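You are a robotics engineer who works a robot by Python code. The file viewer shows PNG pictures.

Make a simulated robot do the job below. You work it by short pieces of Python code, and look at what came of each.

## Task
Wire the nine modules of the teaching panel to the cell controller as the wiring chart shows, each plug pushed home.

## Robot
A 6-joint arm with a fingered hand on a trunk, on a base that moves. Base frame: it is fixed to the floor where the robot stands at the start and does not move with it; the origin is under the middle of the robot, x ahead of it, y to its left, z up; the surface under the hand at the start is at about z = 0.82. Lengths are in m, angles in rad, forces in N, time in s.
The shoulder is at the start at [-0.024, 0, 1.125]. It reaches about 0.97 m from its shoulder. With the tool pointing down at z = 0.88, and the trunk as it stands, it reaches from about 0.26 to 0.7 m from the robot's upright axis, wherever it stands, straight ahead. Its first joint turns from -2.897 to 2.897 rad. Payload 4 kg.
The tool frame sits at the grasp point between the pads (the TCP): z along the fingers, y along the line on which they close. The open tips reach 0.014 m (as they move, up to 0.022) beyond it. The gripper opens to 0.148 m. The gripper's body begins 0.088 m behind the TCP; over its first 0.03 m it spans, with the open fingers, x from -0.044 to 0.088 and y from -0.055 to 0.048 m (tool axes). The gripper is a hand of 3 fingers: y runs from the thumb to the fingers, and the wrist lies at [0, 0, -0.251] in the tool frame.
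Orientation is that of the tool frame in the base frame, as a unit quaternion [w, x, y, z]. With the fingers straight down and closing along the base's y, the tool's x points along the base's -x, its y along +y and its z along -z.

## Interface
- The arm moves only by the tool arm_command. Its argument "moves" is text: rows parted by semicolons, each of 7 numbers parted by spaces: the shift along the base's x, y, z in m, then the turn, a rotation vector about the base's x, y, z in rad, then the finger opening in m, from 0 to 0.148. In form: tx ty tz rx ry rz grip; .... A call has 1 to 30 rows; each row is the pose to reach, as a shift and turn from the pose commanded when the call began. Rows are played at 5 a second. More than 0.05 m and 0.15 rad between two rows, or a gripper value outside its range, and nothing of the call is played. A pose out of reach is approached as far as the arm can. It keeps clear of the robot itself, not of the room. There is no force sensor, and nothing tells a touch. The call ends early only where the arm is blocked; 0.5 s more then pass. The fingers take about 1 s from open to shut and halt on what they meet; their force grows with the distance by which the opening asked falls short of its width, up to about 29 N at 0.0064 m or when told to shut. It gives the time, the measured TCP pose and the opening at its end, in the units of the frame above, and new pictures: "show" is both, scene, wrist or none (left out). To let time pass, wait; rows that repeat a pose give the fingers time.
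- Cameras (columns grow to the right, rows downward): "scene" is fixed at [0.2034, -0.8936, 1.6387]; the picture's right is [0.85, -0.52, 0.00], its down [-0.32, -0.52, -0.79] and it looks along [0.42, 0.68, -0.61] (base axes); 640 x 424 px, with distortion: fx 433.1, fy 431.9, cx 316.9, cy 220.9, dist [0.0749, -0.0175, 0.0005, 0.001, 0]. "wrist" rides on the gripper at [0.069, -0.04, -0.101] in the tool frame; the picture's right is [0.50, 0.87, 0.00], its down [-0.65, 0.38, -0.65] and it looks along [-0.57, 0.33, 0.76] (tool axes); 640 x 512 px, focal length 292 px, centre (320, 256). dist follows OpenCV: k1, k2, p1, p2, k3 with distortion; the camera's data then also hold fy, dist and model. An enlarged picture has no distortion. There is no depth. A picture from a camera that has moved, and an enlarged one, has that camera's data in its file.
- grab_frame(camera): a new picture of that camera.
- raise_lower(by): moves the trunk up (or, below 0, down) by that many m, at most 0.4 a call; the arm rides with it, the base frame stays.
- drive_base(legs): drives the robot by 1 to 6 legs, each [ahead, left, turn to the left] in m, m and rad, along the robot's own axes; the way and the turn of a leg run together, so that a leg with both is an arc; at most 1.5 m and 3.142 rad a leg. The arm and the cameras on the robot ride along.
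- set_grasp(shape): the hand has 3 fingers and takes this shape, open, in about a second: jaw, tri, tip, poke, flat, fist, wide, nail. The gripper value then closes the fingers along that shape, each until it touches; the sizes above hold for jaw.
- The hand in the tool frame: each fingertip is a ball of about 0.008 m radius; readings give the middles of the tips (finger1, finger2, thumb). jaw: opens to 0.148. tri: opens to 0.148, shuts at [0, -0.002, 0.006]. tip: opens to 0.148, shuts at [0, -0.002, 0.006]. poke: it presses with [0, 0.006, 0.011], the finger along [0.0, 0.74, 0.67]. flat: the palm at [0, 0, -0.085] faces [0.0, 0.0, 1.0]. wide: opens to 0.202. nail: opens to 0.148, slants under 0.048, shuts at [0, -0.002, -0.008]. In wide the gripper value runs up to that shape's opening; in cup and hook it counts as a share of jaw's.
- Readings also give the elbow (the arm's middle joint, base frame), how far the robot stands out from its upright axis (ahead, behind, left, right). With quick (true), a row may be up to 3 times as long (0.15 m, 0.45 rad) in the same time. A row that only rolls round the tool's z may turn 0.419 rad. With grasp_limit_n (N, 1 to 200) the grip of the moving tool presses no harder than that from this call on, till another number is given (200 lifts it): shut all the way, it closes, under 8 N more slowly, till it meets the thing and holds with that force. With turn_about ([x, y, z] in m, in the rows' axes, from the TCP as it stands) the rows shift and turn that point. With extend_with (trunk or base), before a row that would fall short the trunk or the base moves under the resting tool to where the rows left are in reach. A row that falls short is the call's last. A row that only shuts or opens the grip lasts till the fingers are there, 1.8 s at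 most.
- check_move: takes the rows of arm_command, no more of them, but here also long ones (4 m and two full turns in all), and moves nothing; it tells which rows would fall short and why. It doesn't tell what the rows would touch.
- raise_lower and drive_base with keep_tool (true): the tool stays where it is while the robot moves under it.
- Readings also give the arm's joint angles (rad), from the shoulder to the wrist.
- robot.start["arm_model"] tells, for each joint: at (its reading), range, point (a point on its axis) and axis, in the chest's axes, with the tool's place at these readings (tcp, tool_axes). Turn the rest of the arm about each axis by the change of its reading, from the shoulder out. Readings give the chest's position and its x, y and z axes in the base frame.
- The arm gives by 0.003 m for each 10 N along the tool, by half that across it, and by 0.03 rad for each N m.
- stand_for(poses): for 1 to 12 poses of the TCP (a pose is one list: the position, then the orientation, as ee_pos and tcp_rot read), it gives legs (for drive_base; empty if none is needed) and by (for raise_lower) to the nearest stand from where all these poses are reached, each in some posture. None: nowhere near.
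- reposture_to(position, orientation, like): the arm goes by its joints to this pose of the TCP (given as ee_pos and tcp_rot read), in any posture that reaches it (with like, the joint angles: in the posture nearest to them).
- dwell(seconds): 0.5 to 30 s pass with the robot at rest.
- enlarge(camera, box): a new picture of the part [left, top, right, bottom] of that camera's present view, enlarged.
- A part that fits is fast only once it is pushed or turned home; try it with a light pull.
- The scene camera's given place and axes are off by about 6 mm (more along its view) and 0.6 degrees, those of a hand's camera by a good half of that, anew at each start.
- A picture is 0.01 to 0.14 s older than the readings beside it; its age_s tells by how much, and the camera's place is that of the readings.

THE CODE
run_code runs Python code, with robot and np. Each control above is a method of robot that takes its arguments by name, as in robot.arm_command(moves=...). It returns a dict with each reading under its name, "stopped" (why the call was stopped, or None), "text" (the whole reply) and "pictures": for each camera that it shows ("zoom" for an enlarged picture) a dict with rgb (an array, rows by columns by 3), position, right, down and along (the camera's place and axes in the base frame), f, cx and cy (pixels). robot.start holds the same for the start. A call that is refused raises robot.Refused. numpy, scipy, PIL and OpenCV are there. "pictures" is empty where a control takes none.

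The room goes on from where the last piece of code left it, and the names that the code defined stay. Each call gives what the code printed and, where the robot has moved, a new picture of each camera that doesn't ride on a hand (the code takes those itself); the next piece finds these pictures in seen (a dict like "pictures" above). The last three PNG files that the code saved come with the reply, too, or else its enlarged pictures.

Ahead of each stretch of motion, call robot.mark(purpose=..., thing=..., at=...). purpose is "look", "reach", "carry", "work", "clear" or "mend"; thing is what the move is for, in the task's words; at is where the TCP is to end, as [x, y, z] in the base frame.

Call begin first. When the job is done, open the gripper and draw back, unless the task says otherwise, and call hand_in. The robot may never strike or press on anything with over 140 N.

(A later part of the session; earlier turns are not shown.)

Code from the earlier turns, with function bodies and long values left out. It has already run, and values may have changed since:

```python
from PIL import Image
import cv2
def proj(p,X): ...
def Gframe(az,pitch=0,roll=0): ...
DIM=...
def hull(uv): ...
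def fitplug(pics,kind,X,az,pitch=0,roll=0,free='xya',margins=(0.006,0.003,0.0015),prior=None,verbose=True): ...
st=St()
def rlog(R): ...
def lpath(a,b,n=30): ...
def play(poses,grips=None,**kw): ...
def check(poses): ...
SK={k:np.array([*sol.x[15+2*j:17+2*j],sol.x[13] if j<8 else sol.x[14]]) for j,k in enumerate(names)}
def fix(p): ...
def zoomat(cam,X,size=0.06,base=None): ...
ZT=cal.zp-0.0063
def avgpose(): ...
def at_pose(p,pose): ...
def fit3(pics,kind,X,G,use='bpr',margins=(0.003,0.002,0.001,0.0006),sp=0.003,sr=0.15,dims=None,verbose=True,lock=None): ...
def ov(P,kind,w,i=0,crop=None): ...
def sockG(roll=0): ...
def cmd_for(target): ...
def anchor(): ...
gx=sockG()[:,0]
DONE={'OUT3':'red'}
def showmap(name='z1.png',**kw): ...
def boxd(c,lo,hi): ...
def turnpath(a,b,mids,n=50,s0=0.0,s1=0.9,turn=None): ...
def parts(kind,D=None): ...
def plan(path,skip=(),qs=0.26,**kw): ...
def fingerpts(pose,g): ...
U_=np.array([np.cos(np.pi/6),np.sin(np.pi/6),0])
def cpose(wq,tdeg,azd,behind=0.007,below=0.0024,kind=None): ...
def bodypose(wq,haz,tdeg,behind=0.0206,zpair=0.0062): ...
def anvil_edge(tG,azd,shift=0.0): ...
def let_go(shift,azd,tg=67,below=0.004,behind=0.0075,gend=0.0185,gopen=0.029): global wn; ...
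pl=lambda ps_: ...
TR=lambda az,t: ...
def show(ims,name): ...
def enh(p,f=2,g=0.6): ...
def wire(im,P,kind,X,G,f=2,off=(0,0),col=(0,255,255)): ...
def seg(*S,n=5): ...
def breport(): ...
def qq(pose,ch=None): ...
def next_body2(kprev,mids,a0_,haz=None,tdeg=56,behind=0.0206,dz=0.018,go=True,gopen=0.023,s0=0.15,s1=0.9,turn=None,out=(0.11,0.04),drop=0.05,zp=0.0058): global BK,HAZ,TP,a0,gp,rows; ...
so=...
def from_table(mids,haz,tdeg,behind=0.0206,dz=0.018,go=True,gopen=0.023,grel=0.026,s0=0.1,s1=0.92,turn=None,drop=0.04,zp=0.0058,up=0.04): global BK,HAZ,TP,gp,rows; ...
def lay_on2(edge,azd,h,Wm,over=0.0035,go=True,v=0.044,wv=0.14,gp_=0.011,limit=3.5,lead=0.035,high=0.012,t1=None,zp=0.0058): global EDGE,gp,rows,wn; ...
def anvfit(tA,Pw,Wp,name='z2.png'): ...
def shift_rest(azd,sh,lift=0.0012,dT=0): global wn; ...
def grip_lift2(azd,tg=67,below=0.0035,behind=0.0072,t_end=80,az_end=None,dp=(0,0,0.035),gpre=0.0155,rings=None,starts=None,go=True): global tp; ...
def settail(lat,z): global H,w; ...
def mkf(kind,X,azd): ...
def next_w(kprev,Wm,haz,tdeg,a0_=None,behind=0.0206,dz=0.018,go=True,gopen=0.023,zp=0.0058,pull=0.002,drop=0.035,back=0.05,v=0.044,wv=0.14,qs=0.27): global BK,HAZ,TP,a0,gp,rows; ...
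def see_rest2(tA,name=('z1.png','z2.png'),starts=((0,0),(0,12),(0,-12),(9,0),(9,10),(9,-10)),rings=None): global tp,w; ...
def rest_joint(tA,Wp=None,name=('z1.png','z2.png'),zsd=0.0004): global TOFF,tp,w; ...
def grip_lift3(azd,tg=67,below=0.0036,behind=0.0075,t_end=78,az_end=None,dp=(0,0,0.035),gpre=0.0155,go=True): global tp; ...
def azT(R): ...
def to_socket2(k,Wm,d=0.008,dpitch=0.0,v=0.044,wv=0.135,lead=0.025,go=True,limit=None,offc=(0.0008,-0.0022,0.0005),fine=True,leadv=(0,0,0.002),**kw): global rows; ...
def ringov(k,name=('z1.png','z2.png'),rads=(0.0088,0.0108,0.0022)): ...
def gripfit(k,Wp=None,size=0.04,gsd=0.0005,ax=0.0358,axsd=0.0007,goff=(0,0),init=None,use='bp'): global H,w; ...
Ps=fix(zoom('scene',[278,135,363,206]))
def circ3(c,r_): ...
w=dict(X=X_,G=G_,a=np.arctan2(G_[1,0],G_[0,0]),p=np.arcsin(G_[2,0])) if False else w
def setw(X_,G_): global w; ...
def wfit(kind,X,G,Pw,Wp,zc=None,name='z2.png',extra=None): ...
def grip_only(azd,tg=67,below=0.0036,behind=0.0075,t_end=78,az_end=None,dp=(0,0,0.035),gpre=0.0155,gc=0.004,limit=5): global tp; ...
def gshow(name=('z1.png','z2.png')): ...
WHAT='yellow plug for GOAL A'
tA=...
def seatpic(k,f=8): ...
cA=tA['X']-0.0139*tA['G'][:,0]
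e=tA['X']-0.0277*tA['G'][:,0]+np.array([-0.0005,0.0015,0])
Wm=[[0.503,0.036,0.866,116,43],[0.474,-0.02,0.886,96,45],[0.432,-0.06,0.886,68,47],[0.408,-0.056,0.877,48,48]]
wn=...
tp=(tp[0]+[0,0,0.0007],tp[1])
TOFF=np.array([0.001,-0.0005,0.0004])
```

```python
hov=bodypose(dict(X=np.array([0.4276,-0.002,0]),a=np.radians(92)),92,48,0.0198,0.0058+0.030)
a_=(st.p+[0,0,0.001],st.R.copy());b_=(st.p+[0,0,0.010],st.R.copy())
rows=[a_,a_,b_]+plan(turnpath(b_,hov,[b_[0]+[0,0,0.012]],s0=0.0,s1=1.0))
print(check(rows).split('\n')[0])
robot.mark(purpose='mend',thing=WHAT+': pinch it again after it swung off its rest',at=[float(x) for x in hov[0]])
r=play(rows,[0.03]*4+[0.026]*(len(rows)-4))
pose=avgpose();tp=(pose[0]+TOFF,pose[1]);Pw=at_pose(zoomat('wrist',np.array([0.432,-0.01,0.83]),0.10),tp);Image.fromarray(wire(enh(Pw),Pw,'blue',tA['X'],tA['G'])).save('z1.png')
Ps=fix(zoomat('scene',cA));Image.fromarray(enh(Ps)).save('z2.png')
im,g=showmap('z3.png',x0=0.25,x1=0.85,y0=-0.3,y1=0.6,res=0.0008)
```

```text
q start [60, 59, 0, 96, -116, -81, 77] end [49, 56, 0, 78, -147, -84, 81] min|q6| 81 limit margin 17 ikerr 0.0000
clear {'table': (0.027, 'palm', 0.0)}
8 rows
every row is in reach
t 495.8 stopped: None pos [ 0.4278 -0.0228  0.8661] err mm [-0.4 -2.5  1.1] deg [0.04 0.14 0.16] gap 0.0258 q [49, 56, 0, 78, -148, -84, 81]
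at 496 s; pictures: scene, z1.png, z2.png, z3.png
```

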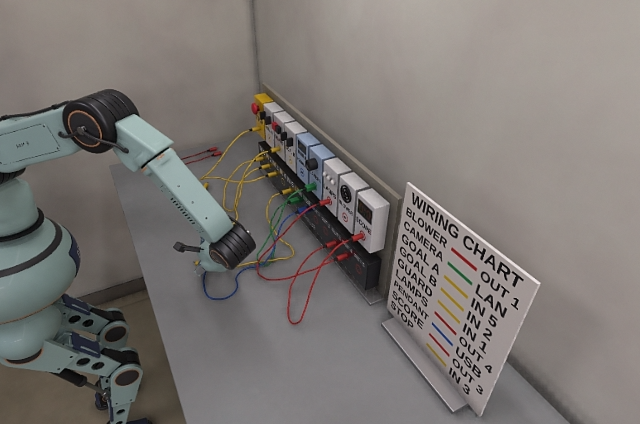

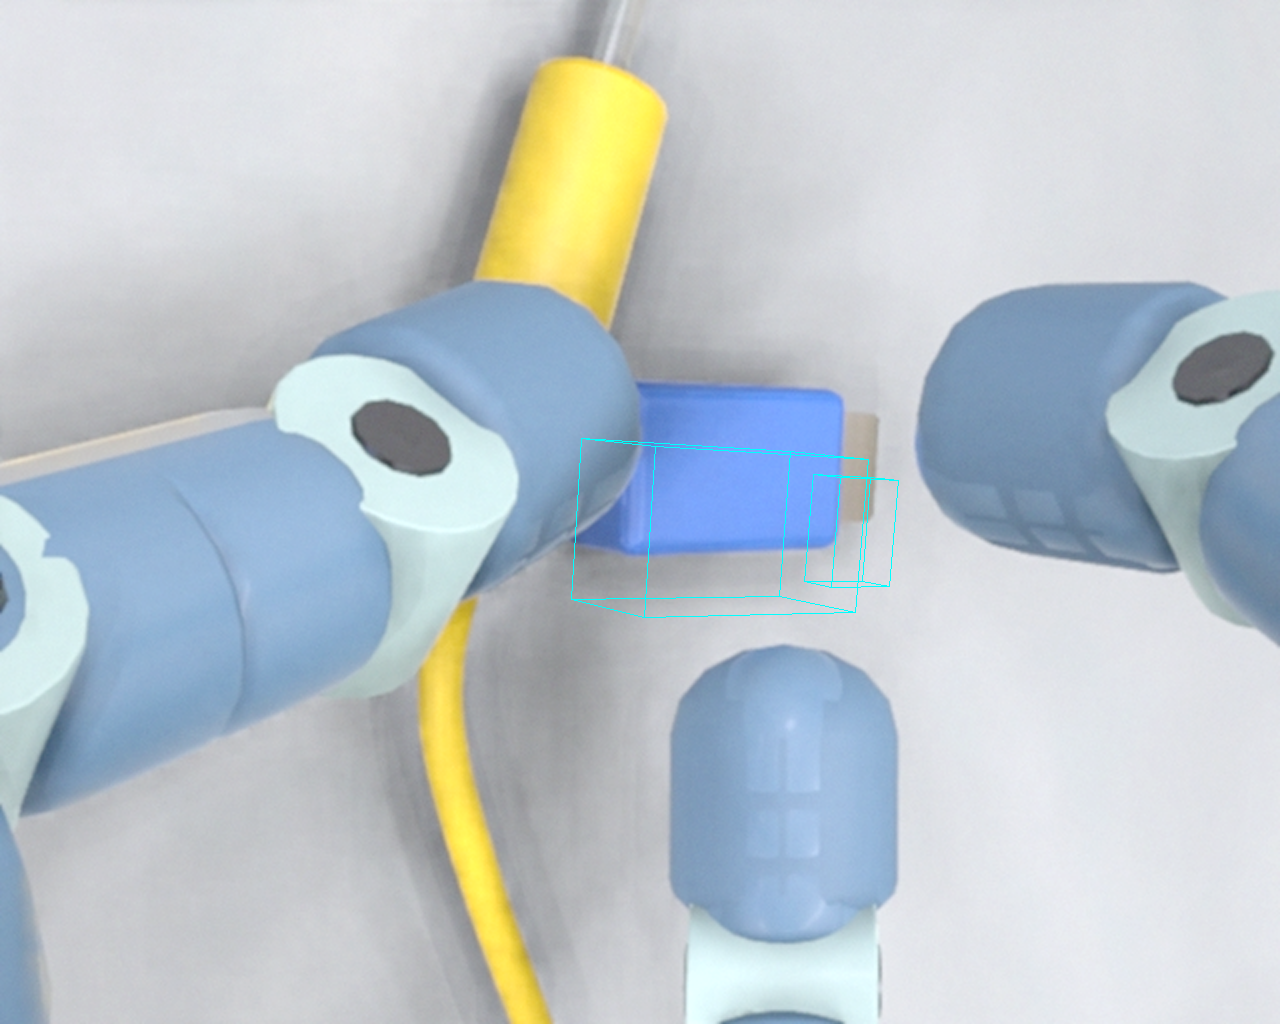

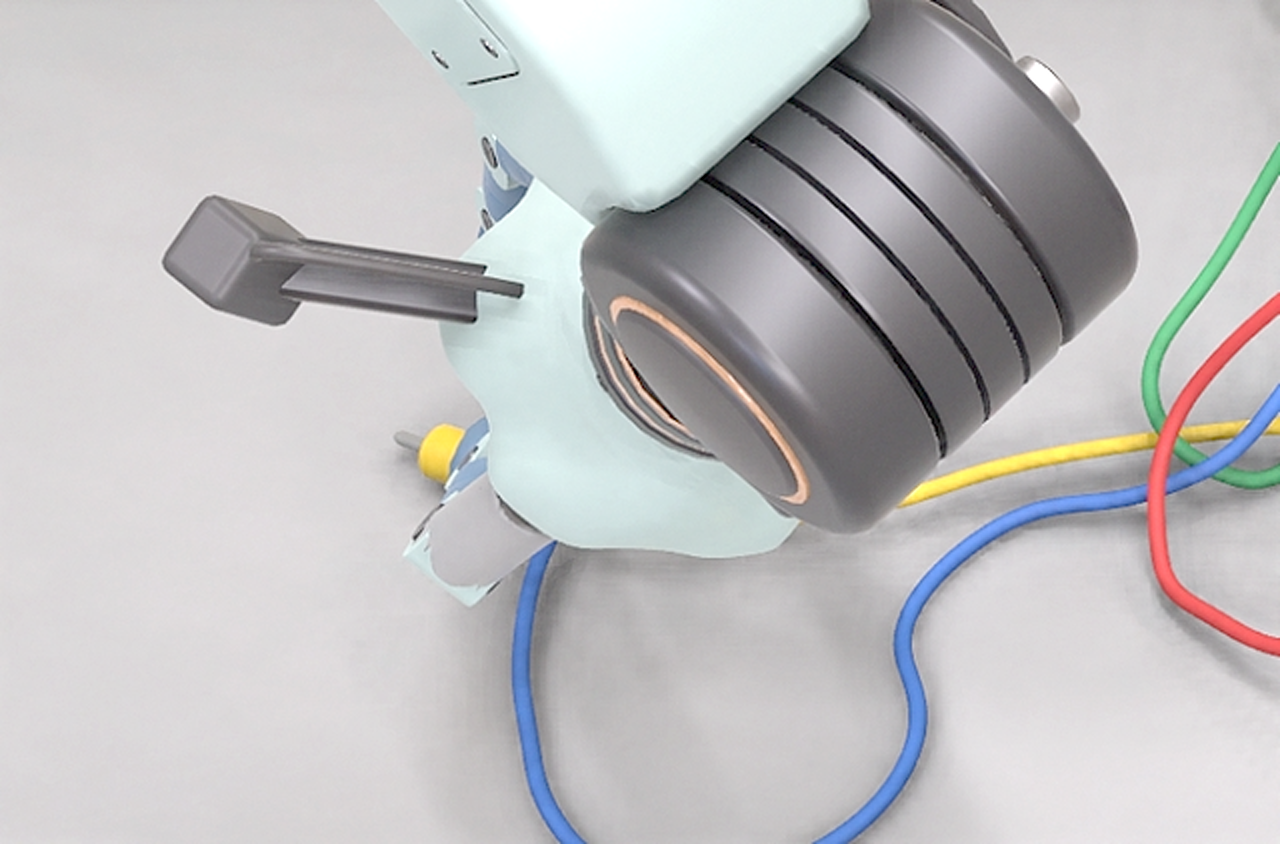

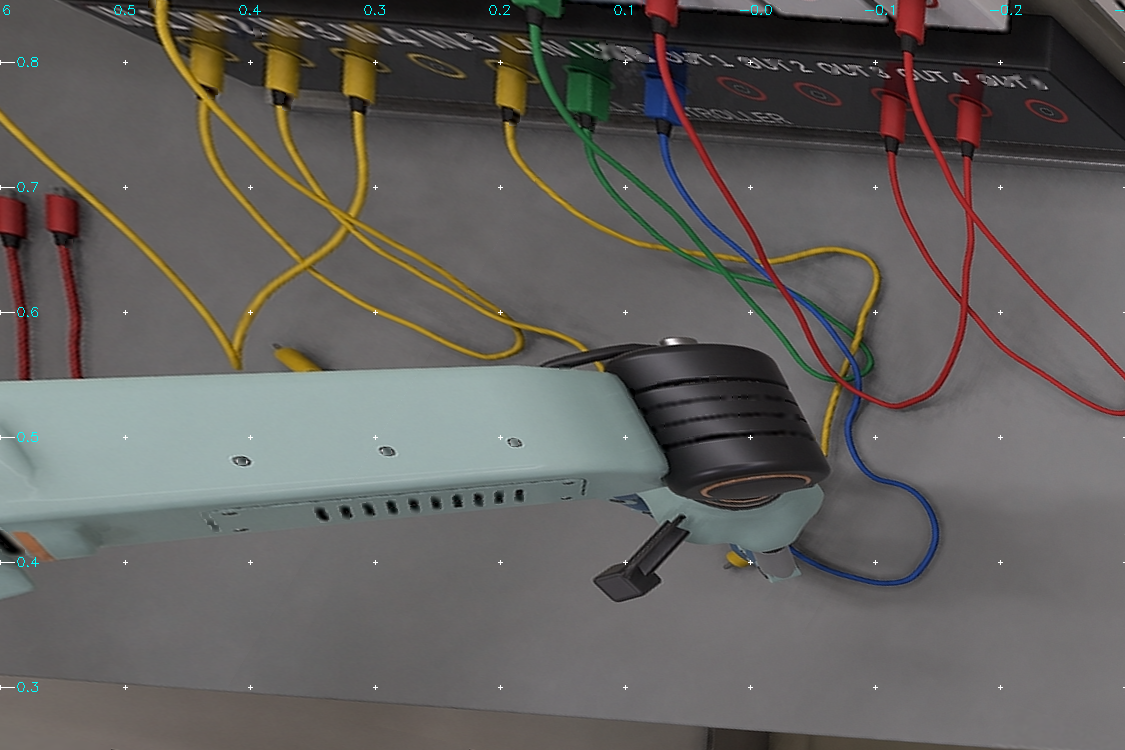

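```python
tA=anvfit(dict(tA,X=tA['X']+[-0.005,0.002,0]),Pw,[seg((650,382),(830,390),(843,405),(838,535),(820,549),(640,554),(582,545),(620,553),n=6),seg((850,413),(872,415),(878,425),(874,510),n=4),np.zeros((0,2)),np.zeros((0,2))],name='z2.png');cA=tA['X']-0.0139*tA['G'][:,0]
Xg=np.array([0.402,0.013,ZT+0.0064]);Pw=at_pose(zoomat('wrist',Xg+[0.008,-0.012,0],0.10),tp);Ps=fix(zoomat('scene',Xg))
f_=fitplug([Pw],'yellow',Xg,np.radians(120),margins=(0.01,0.005,0.003,0.0015),verbose=False)
f_=fit3([Pw,Ps],'yellow',f_['X'],f_['G'],use='bpr',margins=(0.003,0.002,0.001,0.0006),sp=0.003,sr=0.2);w=f_
a_=wire(enh(Pw),Pw,'blue',tA['X'],tA['G'])
for q_ in parts('yellow'): cv2.polylines(a_,[(hull(proj(Pw,w['X']+q_@w['G'].T))*2).astype(np.int32)],True,(255,0,255),1)
Image.fromarray(a_).save('z1.png');show([ov(Ps,'yellow',w,1,90)],'z3.png')
print('anvil points in the yellow plug frame',[np.round((tA['X']+tA['G']@np.array(q_)*0.001-w['X'])@Gframe(w['a'])*1000,1).tolist() for q_ in([-27.7,8.2,0],[-27.7,-8.2,0],[0,8.2,0],[-38,0,0])])
```

```text
[0.4469 0.0092 0.8274] 47.142630621222494 res 0.04
yellow front [0.4022 0.0116 0.8285] az 115.4 pitch -9.8 roll -0.5 res 0.06 [[129, 40, 0, 0], [33, 18, 0, 0]] sd mm [0.28 0.36 0.63] deg [0.  1.2 0.7] {}
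anvil points in the yellow plug frame [[-24.0, -10.5, -1.1], [-39.3, -16.6, -1.1], [-13.8, -36.3, -1.1], [-35.5, -4.0, -1.1]]
at 496 s; pictures: z2.png, z1.png, z3.png
```

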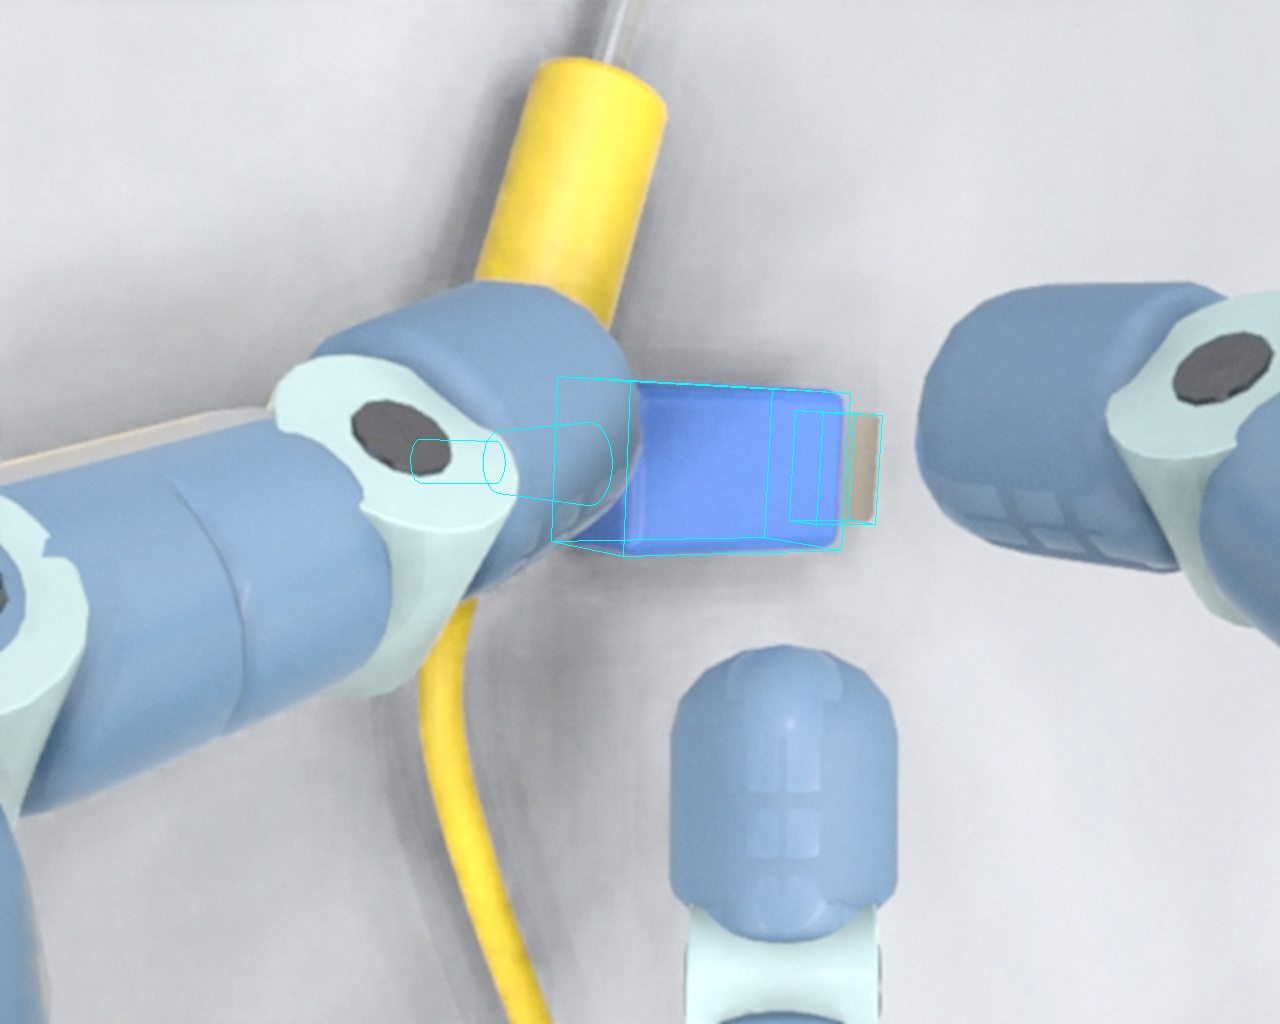

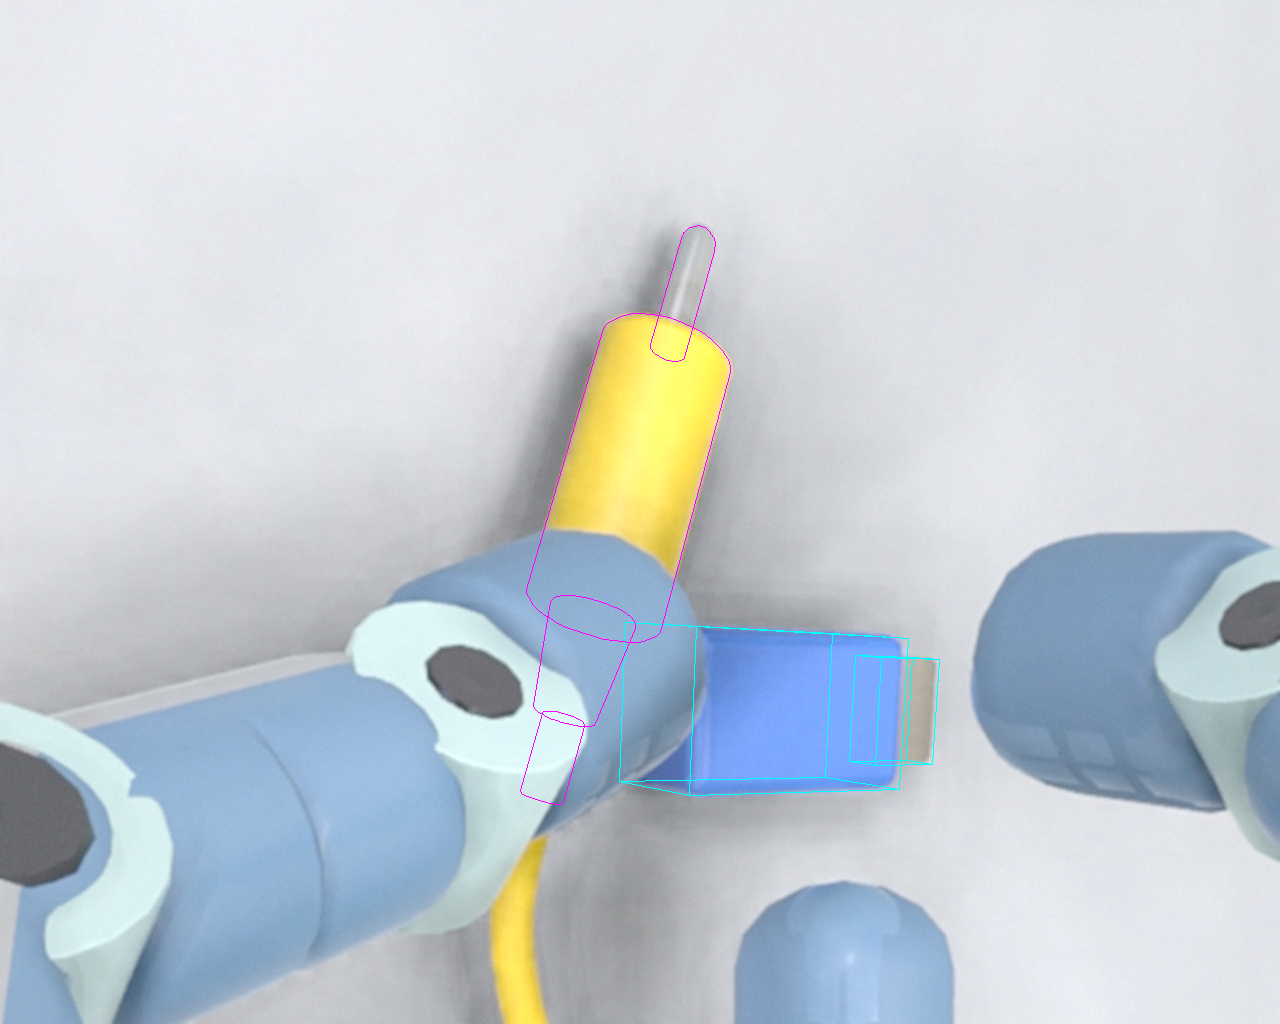

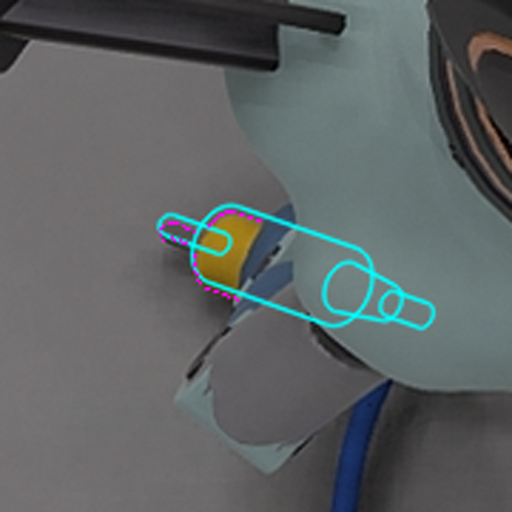

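```python
import inspect
showmap('z1.png')
Pw=at_pose(zoomat('wrist',w['X']-0.01*w['G'][:,0],0.14),tp)
Image.fromarray(enh(Pw)).save('z2.png')
P=fix(zoomat('scene',w['X'],0.2));Image.fromarray(enh(P)).save('z3.png')
```

```text
at 496 s; pictures: z1.png, z2.png, z3.png
```

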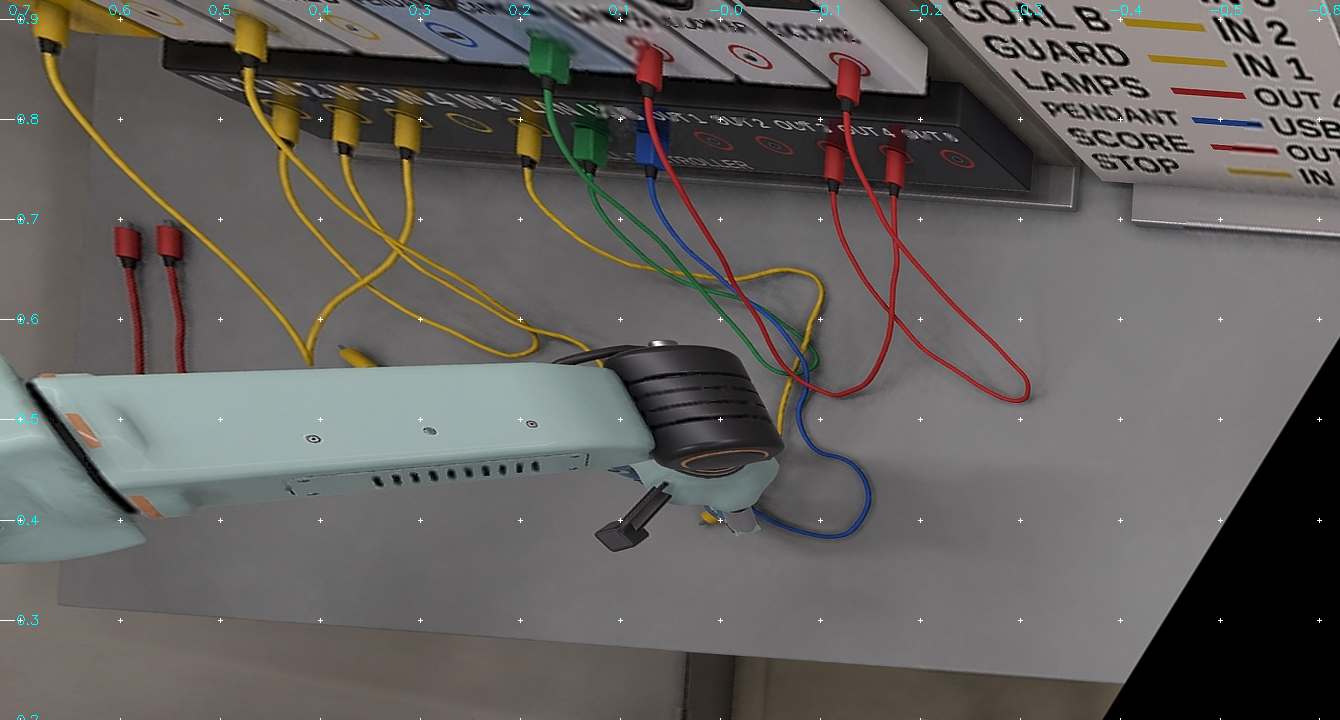

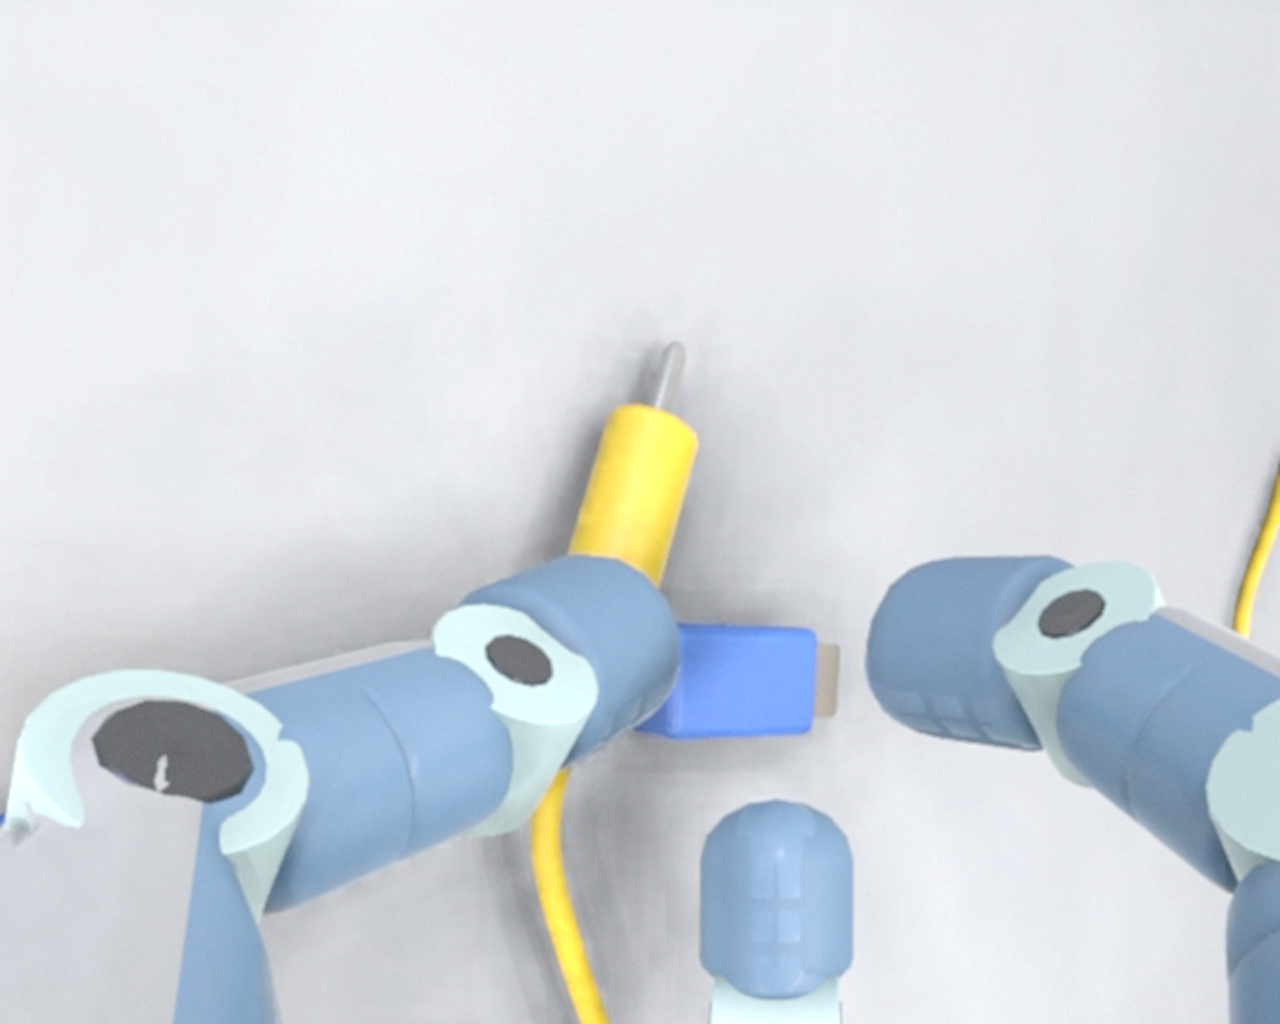

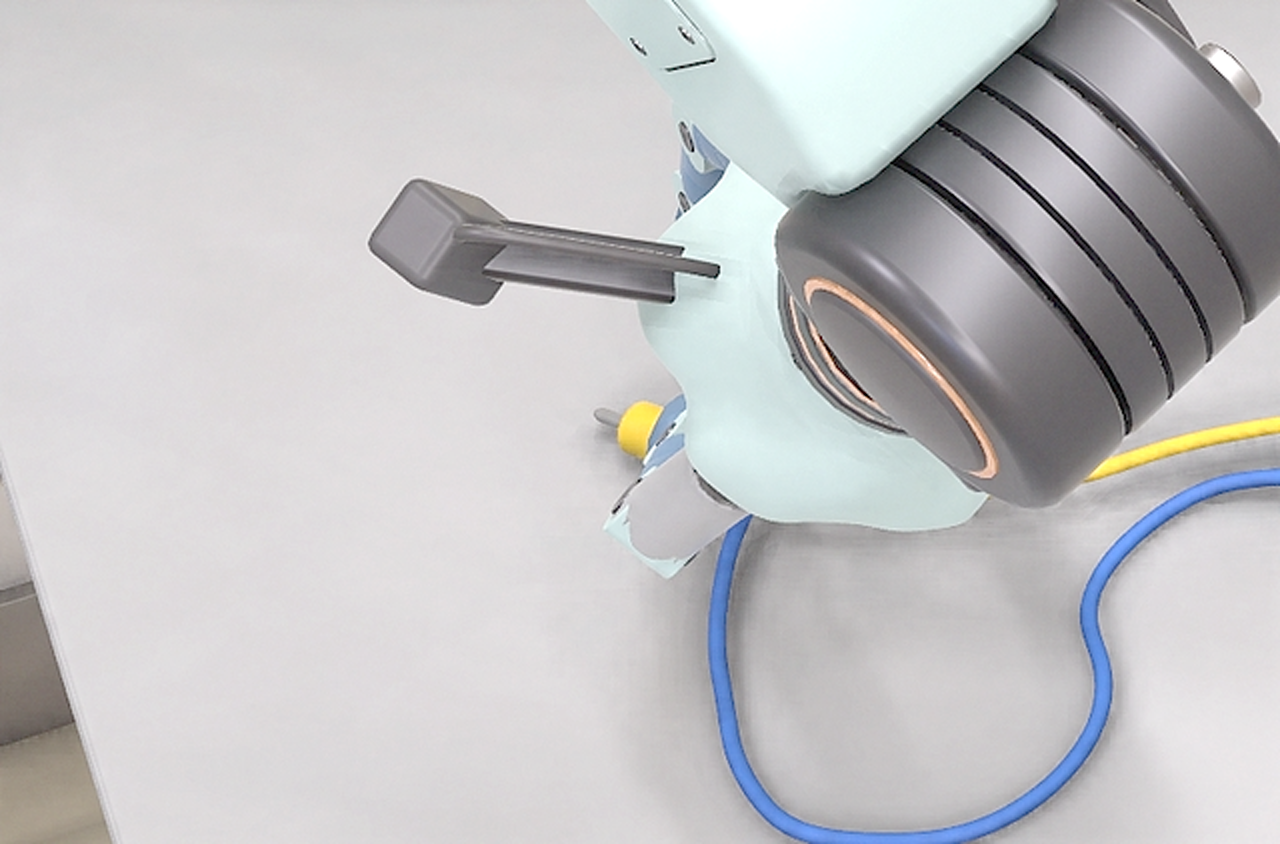

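```python
off=st.p-tp[0];off[2]=0;print(off,w['X'],np.degrees([w['a'],w['p']]))
def anvclear(pose,g):
    o=[]
    for F in fingerpts(pose,g):
        o.append(min(boxd(tA['G'].T@(q-tA['X']),[-0.0277,-0.00825,-0.0065],[0,0.00825,0.0065]) for q in F)-0.008)
    return np.round(np.array(o)*1000,1)
for haz in(105,115,122):
  for T_ in(43,48):
    for bk in(0.012,0.0135,0.015):
        ps=bodypose(w,haz,T_,bk,0.0092)
        print(haz,T_,bk,[anvclear(ps,g).tolist() for g in(0.026,0.022,0.0165)],[np.round(w['G'].T@(F[0]-w['X'])*1000,1).tolist() for F in fingerpts(ps,0.0165)])
for az_ in(115,122,128,134):
    e=anvil_edge(tA,az_);G1=Gframe(np.radians(az_));Xf=e+(0.028-0.005)*G1[:,0];Xf[2]=ZT+0.0194;wq=dict(X=Xf,G=G1,a=np.radians(az_))
    ps=cpose(wq,67,az_,below=0.0036,behind=0.0075);print(az_,anvclear(ps,0.0185),anvclear(ps,0.008),qq(ps),qq(bodypose(wq,az_,48,0.0135,0.02)))
```

```text
[-0.0003  0.0012  0.    ] [0.4022 0.0116 0.8285] [115.4381  -9.7673]
105 43 0.012 [[28.5, -8.0, 24.0], [26.8, -8.0, 22.5], [24.5, -8.0, 20.6]] [[3.1, -3.5, 17.4], [-14.1, -14.0, -2.8], [-9.0, 14.0, -1.7]]
105 43 0.0135 [[27.2, -8.0, 23.4], [25.5, -8.0, 21.9], [23.2, -8.0, 19.9]] [[1.6, -3.5, 17.1], [-15.5, -14.0, -3.0], [-10.5, 14.0, -1.9]]
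105 43 0.015 [[25.9, -8.0, 22.8], [24.2, -8.0, 21.3], [21.9, -8.0, 19.2]] [[0.2, -3.5, 16.8], [-17.0, -14.0, -3.3], [-11.9, 14.0, -2.2]]
105 48 0.012 [[28.0, -8.0, 24.1], [26.3, -8.0, 22.6], [24.0, -8.0, 20.7]] [[1.5, -3.2, 18.6], [-13.9, -14.1, -2.7], [-8.8, 13.9, -1.6]]
105 48 0.0135 [[26.7, -8.0, 23.4], [25.0, -8.0, 21.9], [22.7, -8.0, 19.9]] [[0.0, -3.2, 18.4], [-15.4, -14.1, -3.0], [-10.3, 13.9, -1.9]]
105 48 0.015 [[25.5, -8.0, 22.9], [23.8, -8.0, 21.3], [21.5, -8.0, 19.2]] [[-1.4, -3.2, 18.1], [-16.9, -14.1, -3.2], [-11.8, 14.0, -2.1]]
115 43 0.012 [[30.1, -8.0, 22.8], [28.3, -8.0, 21.4], [25.9, -8.0, 19.7]] [[3.4, -0.3, 17.4], [-11.6, -14.2, -2.4], [-11.4, 14.3, -2.1]]
115 43 0.0135 [[28.8, -8.0, 22.3], [27.0, -8.0, 20.9], [24.6, -8.0, 19.0]] [[1.9, -0.3, 17.2], [-13.1, -14.2, -2.6], [-12.9, 14.3, -2.3]]
115 43 0.015 [[27.5, -8.0, 21.9], [25.7, -8.0, 20.4], [23.3, -8.0, 18.5]] [[0.5, -0.3, 16.9], [-14.6, -14.2, -2.9], [-14.4, 14.3, -2.6]]
115 48 0.012 [[29.4, -8.0, 22.9], [27.6, -8.0, 21.5], [25.3, -8.0, 19.7]] [[1.8, -0.3, 18.7], [-11.5, -14.2, -2.3], [-11.3, 14.3, -2.0]]
115 48 0.0135 [[28.1, -8.0, 22.4], [26.4, -8.0, 21.0], [24.0, -8.0, 19.1]] [[0.3, -0.3, 18.5], [-13.0, -14.2, -2.5], [-12.7, 14.3, -2.3]]
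115 48 0.015 [[26.9, -8.0, 22.0], [25.1, -8.0, 20.5], [22.7, -8.0, 18.5]] [[-1.2, -0.3, 18.2], [-14.4, -14.2, -2.8], [-14.2, 14.3, -2.5]]
122 43 0.012 [[30.9, -8.0, 21.8], [29.0, -8.0, 20.5], [26.6, -8.0, 18.9]] [[3.3, 2.0, 17.4], [-9.9, -14.1, -2.1], [-13.1, 14.2, -2.4]]
122 43 0.0135 [[29.6, -8.0, 21.4], [27.7, -8.0, 20.1], [25.3, -8.0, 18.3]] [[1.8, 2.0, 17.2], [-11.4, -14.1, -2.3], [-14.6, 14.2, -2.6]]
122 43 0.015 [[28.3, -8.0, 21.1], [26.5, -8.0, 19.7], [24.0, -8.0, 17.8]] [[0.3, 2.0, 16.9], [-12.9, -14.1, -2.6], [-16.1, 14.2, -2.9]]
122 48 0.012 [[30.1, -8.0, 21.9], [28.3, -8.0, 20.6], [25.9, -8.0, 19.0]] [[1.7, 1.8, 18.7], [-9.8, -14.1, -2.0], [-13.0, 14.2, -2.3]]
122 48 0.0135 [[28.9, -8.0, 21.5], [27.1, -8.0, 20.2], [24.6, -8.0, 18.4]] [[0.2, 1.8, 18.5], [-11.2, -14.1, -2.3], [-14.5, 14.2, -2.6]]
122 48 0.015 [[27.6, -8.0, 21.2], [25.8, -8.0, 19.8], [23.4, -8.0, 17.9]] [[-1.3, 1.8, 18.2], [-12.7, -14.1, -2.5], [-15.9, 14.2, -2.8]]
supported length 17.8 mm
115 [16.7  9.7  2.5] [12.2  7.3  0.5] [([43, 87, 26, 28, 125, -99], -10), ([43, 87, 26, -152, -125, 81], -10)] [([41, 61, 68, 21, 91, -107], 23), ([41, 61, 68, -159, -91, 73], 5)]
supported length 17.0 mm
122 [16.7  8.4  2.6] [12.2  6.5  1.3] [] [([39, 62, 66, 17, 93, -109], 21), ([39, 62, 66, -163, -93, 70], 1)]
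supported length 16.6 mm
128 [16.7  7.1  3.3] [12.3  5.7  2.4] [] [([37, 63, 64, 14, 95, -112], 20), ([37, 63, 64, -166, -95, 68], -1)]
supported length 16.4 mm
134 [16.7  5.7  4.3] [12.3  4.8  3.6] [] [([36, 64, 62, 11, 96, -115], 19), ([36, 64, 62, -169, -96, 65], -5)]
at 496 s; pictures: none, as the robot has not moved
```

```python
for r_,p_,R_ in st.log[-6:]: print(np.round(p_,4),np.round(azT(R_),0),r_['fingertips'],[np.round((p_+R_@np.array(t_))[2]*1000-ZT*1000,1) for t_ in r_['fingertips']])
def pairpose(c,haz,T_):
    R=TR(np.radians(haz),np.radians(T_));return np.array(c)-R@(-0.0082*U_+[0,0,0.006]),R
for haz in(115,125):
  for T_ in(20,26,32):
    for bk in(0.007,0.009,0.011):
        c=w['X']-bk*w['G'][:,0]+[0,0,0.0008];ps=pairpose(c,haz,T_)
        print(haz,T_,bk,round((c[2]-ZT)*1000,1),[float(anvclear(ps,g)[1]) for g in(0.024,0.0165)],[np.round(w['G'].T@(F[0]-w['X'])*1000,1).tolist() for F in fingerpts(ps,0.0165)],qq(ps)[:1])
```

```text
[ 0.6886 -0.0547  1.008 ] [-9. 79.] [[0.0069, 0.0052, 0.0051], [-0.008, 0.0058, 0.0051], [-0.0008, -0.0102, 0.0059]] [np.float64(194.6), np.float64(182.1), np.float64(180.4)]
[0.508  0.0461 0.8529] [120.  43.] [[0.0172, 0.0102, 0.0061], [-0.0162, 0.0093, 0.006], [0.0, -0.0197, 0.0058]] [np.float64(41.2), np.float64(21.2), np.float64(21.0)]
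[0.5086 0.0487 0.8349] [120.  43.] [[0.0102, 0.0063, 0.0042], [-0.0123, 0.0087, 0.0054], [-0.001, -0.0132, 0.0034]] [np.float64(19.1), np.float64(5.8), np.float64(6.4)]
[ 0.4382 -0.0079  0.8497] [41. 48.] [[0.0089, 0.0059, 0.0038], [-0.012, 0.0087, 0.0047], [-0.0002, -0.0127, 0.0048]] [np.float64(34.2), np.float64(21.2), np.float64(20.8)]
[ 0.4253 -0.0224  0.842 ] [52. 66.] [[0.0157, 0.0078, 0.0051], [-0.013, 0.0083, 0.005], [0.0003, -0.0178, 0.0055]] [np.float64(35.1), np.float64(12.6), np.float64(11.1)]
[ 0.4282 -0.0203  0.865 ] [92. 48.] [[0.0182, 0.0106, 0.0069], [-0.0173, 0.0109, 0.0056], [-0.0004, -0.0224, 0.0063]] [np.float64(55.2), np.float64(33.3), np.float64(31.4)]
115 20 0.007 9.6 [-4.9, -2.9] [[14.3, -0.3, 13.0], [-7.3, -14.3, 0.6], [-7.1, 14.2, 0.9]] [([39, 41, 103, 17, 50, -108], 44)]
115 20 0.009 10.0 [-5.9, -3.5] [[12.3, -0.3, 13.0], [-9.3, -14.3, 0.6], [-9.1, 14.2, 0.9]] [([39, 41, 102, -163, -50, 72], 1)]
115 20 0.011 10.3 [-5.8, -4.6] [[10.3, -0.3, 13.0], [-11.3, -14.3, 0.6], [-11.1, 14.2, 0.9]] [([39, 41, 102, -163, -50, 72], 1)]
115 26 0.007 9.6 [-5.7, -4.1] [[12.9, -0.3, 15.2], [-7.3, -14.3, 0.6], [-7.0, 14.2, 0.9]] [([40, 44, 97, 18, 58, -109], 49)]
115 26 0.009 10.0 [-6.9, -4.3] [[10.9, -0.3, 15.2], [-9.3, -14.3, 0.6], [-9.0, 14.2, 0.9]] [([40, 44, 97, 18, 58, -109], 49)]
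115 26 0.011 10.3 [-6.7, -5.4] [[8.9, -0.3, 15.2], [-11.3, -14.3, 0.6], [-11.0, 14.2, 0.9]] [([40, 45, 97, 18, 58, -109], 50)]
115 32 0.007 9.6 [-6.2, -5.2] [[11.2, -0.3, 17.2], [-7.3, -14.3, 0.6], [-7.0, 14.2, 0.9]] [([41, 48, 92, -161, -66, 71], 2)]
115 32 0.009 10.0 [-7.9, -5.1] [[9.2, -0.3, 17.2], [-9.3, -14.3, 0.6], [-9.0, 14.2, 0.9]] [([41, 48, 91, -161, -66, 71], 2)]
115 32 0.011 10.3 [-7.6, -6.3] [[7.2, -0.3, 17.2], [-11.3, -14.3, 0.6], [-11.0, 14.2, 0.9]] [([41, 48, 91, -161, -66, 71], 2)]
125 20 0.007 9.6 [-3.0, -1.1] [[13.9, 3.7, 13.0], [-4.8, -14.1, 1.1], [-9.5, 14.0, 0.5]] [([37, 41, 102, 13, 51, -113], 45)]
125 20 0.009 10.0 [-3.3, -1.9] [[11.9, 3.7, 13.0], [-6.8, -14.1, 1.1], [-11.5, 14.0, 0.5]] [([37, 41, 101, -167, -51, 67], -2)]
125 20 0.011 10.3 [-4.5, -2.2] [[9.9, 3.7, 13.0], [-8.8, -14.1, 1.1], [-13.5, 14.0, 0.5]] [([37, 42, 101, -167, -52, 67], -2)]
125 26 0.007 9.6 [-4.5, -2.4] [[12.6, 3.6, 15.2], [-4.8, -14.1, 1.1], [-9.5, 14.0, 0.5]] [([38, 45, 96, -166, -59, 67], -2)]
125 26 0.009 10.0 [-4.6, -3.2] [[10.6, 3.6, 15.2], [-6.8, -14.1, 1.1], [-11.5, 14.0, 0.5]] [([38, 45, 96, -166, -60, 67], -2)]
125 26 0.011 10.3 [-5.4, -3.4] [[8.6, 3.6, 15.2], [-8.8, -14.1, 1.1], [-13.5, 14.0, 0.5]] [([38, 45, 95, -167, -60, 67], -2)]
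125 32 0.007 9.6 [-5.9, -3.7] [[11.0, 3.3, 17.2], [-4.8, -14.1, 1.1], [-9.5, 14.0, 0.5]] [([39, 49, 90, -166, -67, 66], -2)]
125 32 0.009 10.0 [-5.9, -4.6] [[9.0, 3.3, 17.2], [-6.8, -14.1, 1.1], [-11.5, 14.0, 0.5]] [([39, 49, 90, -166, -68, 66], -2)]
125 32 0.011 10.3 [-6.1, -4.6] [[7.0, 3.3, 17.2], [-8.8, -14.1, 1.1], [-13.5, 14.0, 0.5]] [([39, 49, 89, -166, -68, 66], -2)]
at 496 s; pictures: none, as the robot has not moved
```

```python
anchor();HAZ,TP,BK=120,28,0.011
G1=Gframe(w['a']);base=w['X'].copy();base[2]=ZT+0.0102
pp=lambda bk,dz:cmd_for(pairpose(base-bk*G1[:,0]+[0,0,dz],HAZ,TP))
a_=(st.p.copy(),st.R.copy());h_=pp(-0.006,0.012)
L_=lpath(a_,h_,101);S=[20,42,64,85,100]
rows=[L_[i] for i in S]+[pp(-0.005,0.003),pp(0.0,0.0),pp(0.006,0),pp(BK,0)]
for p_,R_ in rows: print(np.round(p_,4),np.round(azT(R_),0),anvclear((p_+tp[0]-st.p,R_),0.026))
print([round(np.linalg.norm(rlog(b[1]@a[1].T)),3) for a,b in zip([a_]+rows,rows)])
c_=check(rows).split('\n')[0];print(c_)
if 'every row' in c_:
    robot.mark(purpose='mend',thing=WHAT+': pinch it again beside the blue plug',at=[float(x) for x in rows[-1][0]])
    r=play(rows);pose=avgpose();tp=(pose[0]+TOFF,pose[1])
    Pw=at_pose(zoomat('wrist',w['X']-0.018*w['G'][:,0]-0.01*w['G'][:,1],0.09),tp)
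    a2=wire(enh(Pw),Pw,'blue',tA['X'],tA['G'])
    for q_ in parts('yellow'): cv2.polylines(a2,[(hull(proj(Pw,w['X']+q_@w['G'].T))*2).astype(np.int32)],True,(255,0,255),1)
    Image.fromarray(a2).save('z1.png')
    P=fix(zoomat('scene',w['X'],0.14));b2=wire(enh(P),P,'blue',tA['X'],tA['G']);Image.fromarray(b2).save('z2.png')
```

```text
[ 0.422  -0.0118  0.8623] [97. 44.] [32.8 10.1 19.8]
[ 0.4152 -0.0025  0.8593] [102.  40.] [33.9  7.2 20. ]
[0.4083 0.0068 0.8563] [108.  35.] [39.1  5.3 23. ]
[0.4018 0.0157 0.8535] [115.  31.] [46.7  7.6 27.7]
[0.3971 0.0221 0.8515] [120.  28.] [53.  10.4 31.8]
[0.3975 0.0212 0.8425] [120.  28.] [49.4  1.8 30.3]
[0.3997 0.0167 0.8395] [120.  28.] [44.1 -2.6 27.2]
[0.4022 0.0113 0.8395] [120.  28.] [38.7 -4.9 24.1]
[0.4044 0.0067 0.8395] [120.  28.] [34.2 -7.2 22.1]
[np.float64(0.119), np.float64(0.131), np.float64(0.131), np.float64(0.125), np.float64(0.089), np.float64(0.0), np.float64(0.0), np.float64(0.0), np.float64(0.0)]
every row is in reach
t 498.0 stopped: None pos [0.4032 0.0039 0.8394] err mm [-1.2 -2.8 -0.1] deg [-0.09  0.08  0.21] gap 0.0265 q [39, 46, 0, 94, -164, -62, 68]
at 498 s; pictures: scene, z1.png, z2.png
```

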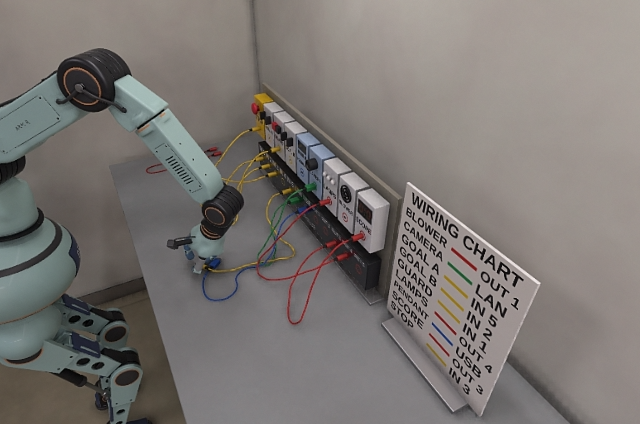

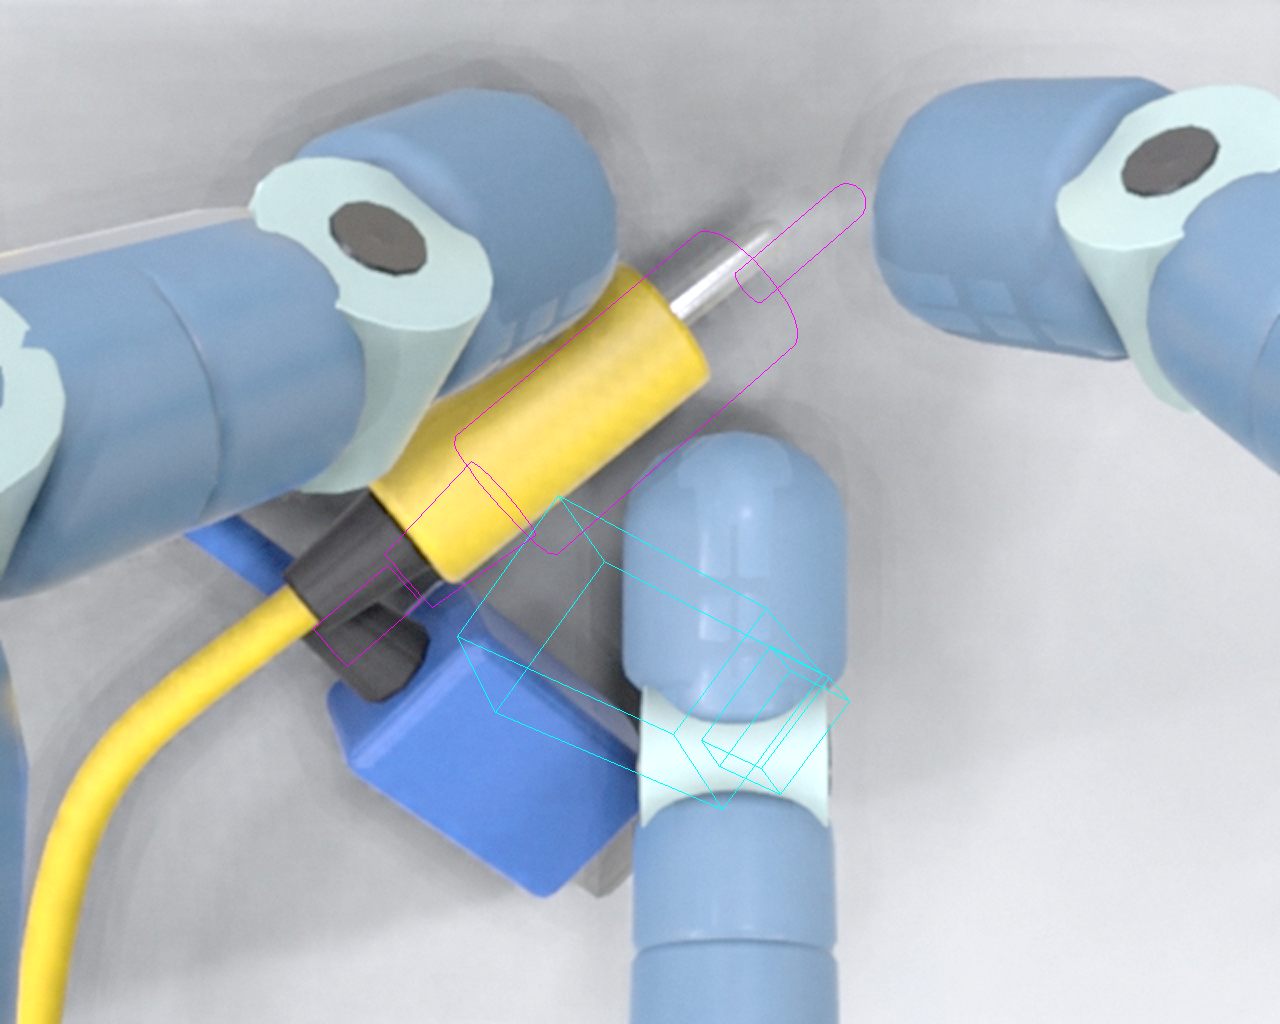

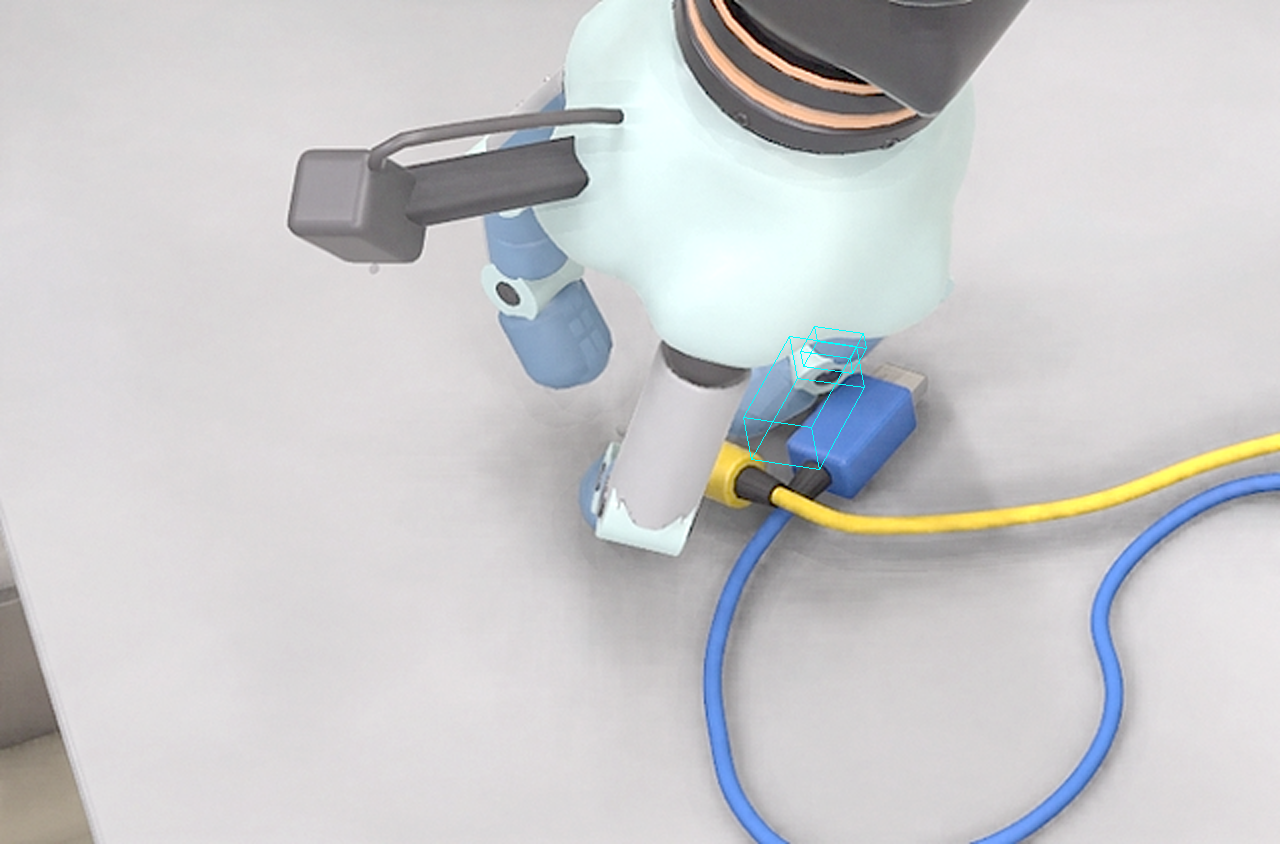

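```python
Ps=fix(zoomat('scene',w['X']));Pw=at_pose(zoomat('wrist',w['X']-0.022*w['G'][:,0]-0.01*w['G'][:,1],0.09),tp)
res=[]
for az_ in(25,35):
    c0=cA+np.array([0.006,-0.011,0]);G_=Gframe(np.radians(az_))
    f_=fit3([Pw,Ps],'blue',c0+0.0139*G_[:,0],G_,use='b',margins=(0.008,0.005,0.003,0.002,0.001),lock=[2,3,4],verbose=False);print(f_['X'],np.degrees(f_['a']),[[len(q) for q in e] for e in f_['E']]);res.append(f_)
fb=res[0]
fy=fit3([Pw,Ps],'yellow',w['X']-0.008*w['G'][:,0],w['G'],use='bpr',margins=(0.005,0.003,0.002,0.001,0.0006),sp=0.005,sr=0.25,verbose=False);print(fy['X'],np.degrees([fy['a'],fy['p']]))
print('tips rel plug mm',[np.round(fy['G'].T@(tp[0]+tp[1]@np.array(t_)-fy['X'])*1000,1).tolist() for t_ in st.r['fingertips']],np.round((tp[0]-st.p)*1000,1))
a2=wire(enh(Pw),Pw,'blue',fb['X'],fb['G']);b2=wire(enh(Ps),Ps,'blue',fb['X'],fb['G'])
for im,P in((a2,Pw),(b2,Ps)):
    for q_ in parts('yellow'): cv2.polylines(im,[(hull(proj(P,fy['X']+q_@fy['G'].T))*2).astype(np.int32)],True,(255,0,255),1)
Image.fromarray(a2).save('z1.png');Image.fromarray(b2).save('z2.png')
```

```text
[ 0.4548 -0.0072  0.8261] 35.076543121719226 [[152, 0, 0, 0], [84, 0, 0, 0]]
[ 0.4548 -0.0072  0.8261] 35.07610642782592 [[152, 0, 0, 0], [84, 0, 0, 0]]
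[0.4067 0.0054 0.8236] [111.572   -9.6131]
tips rel plug mm [[18.1, 4.8, 24.2], [-5.2, -16.5, 5.9], [-10.1, 18.4, 6.4]] [ 0.3 -1.9  1.1]
at 498 s; pictures: z1.png, z2.png
```

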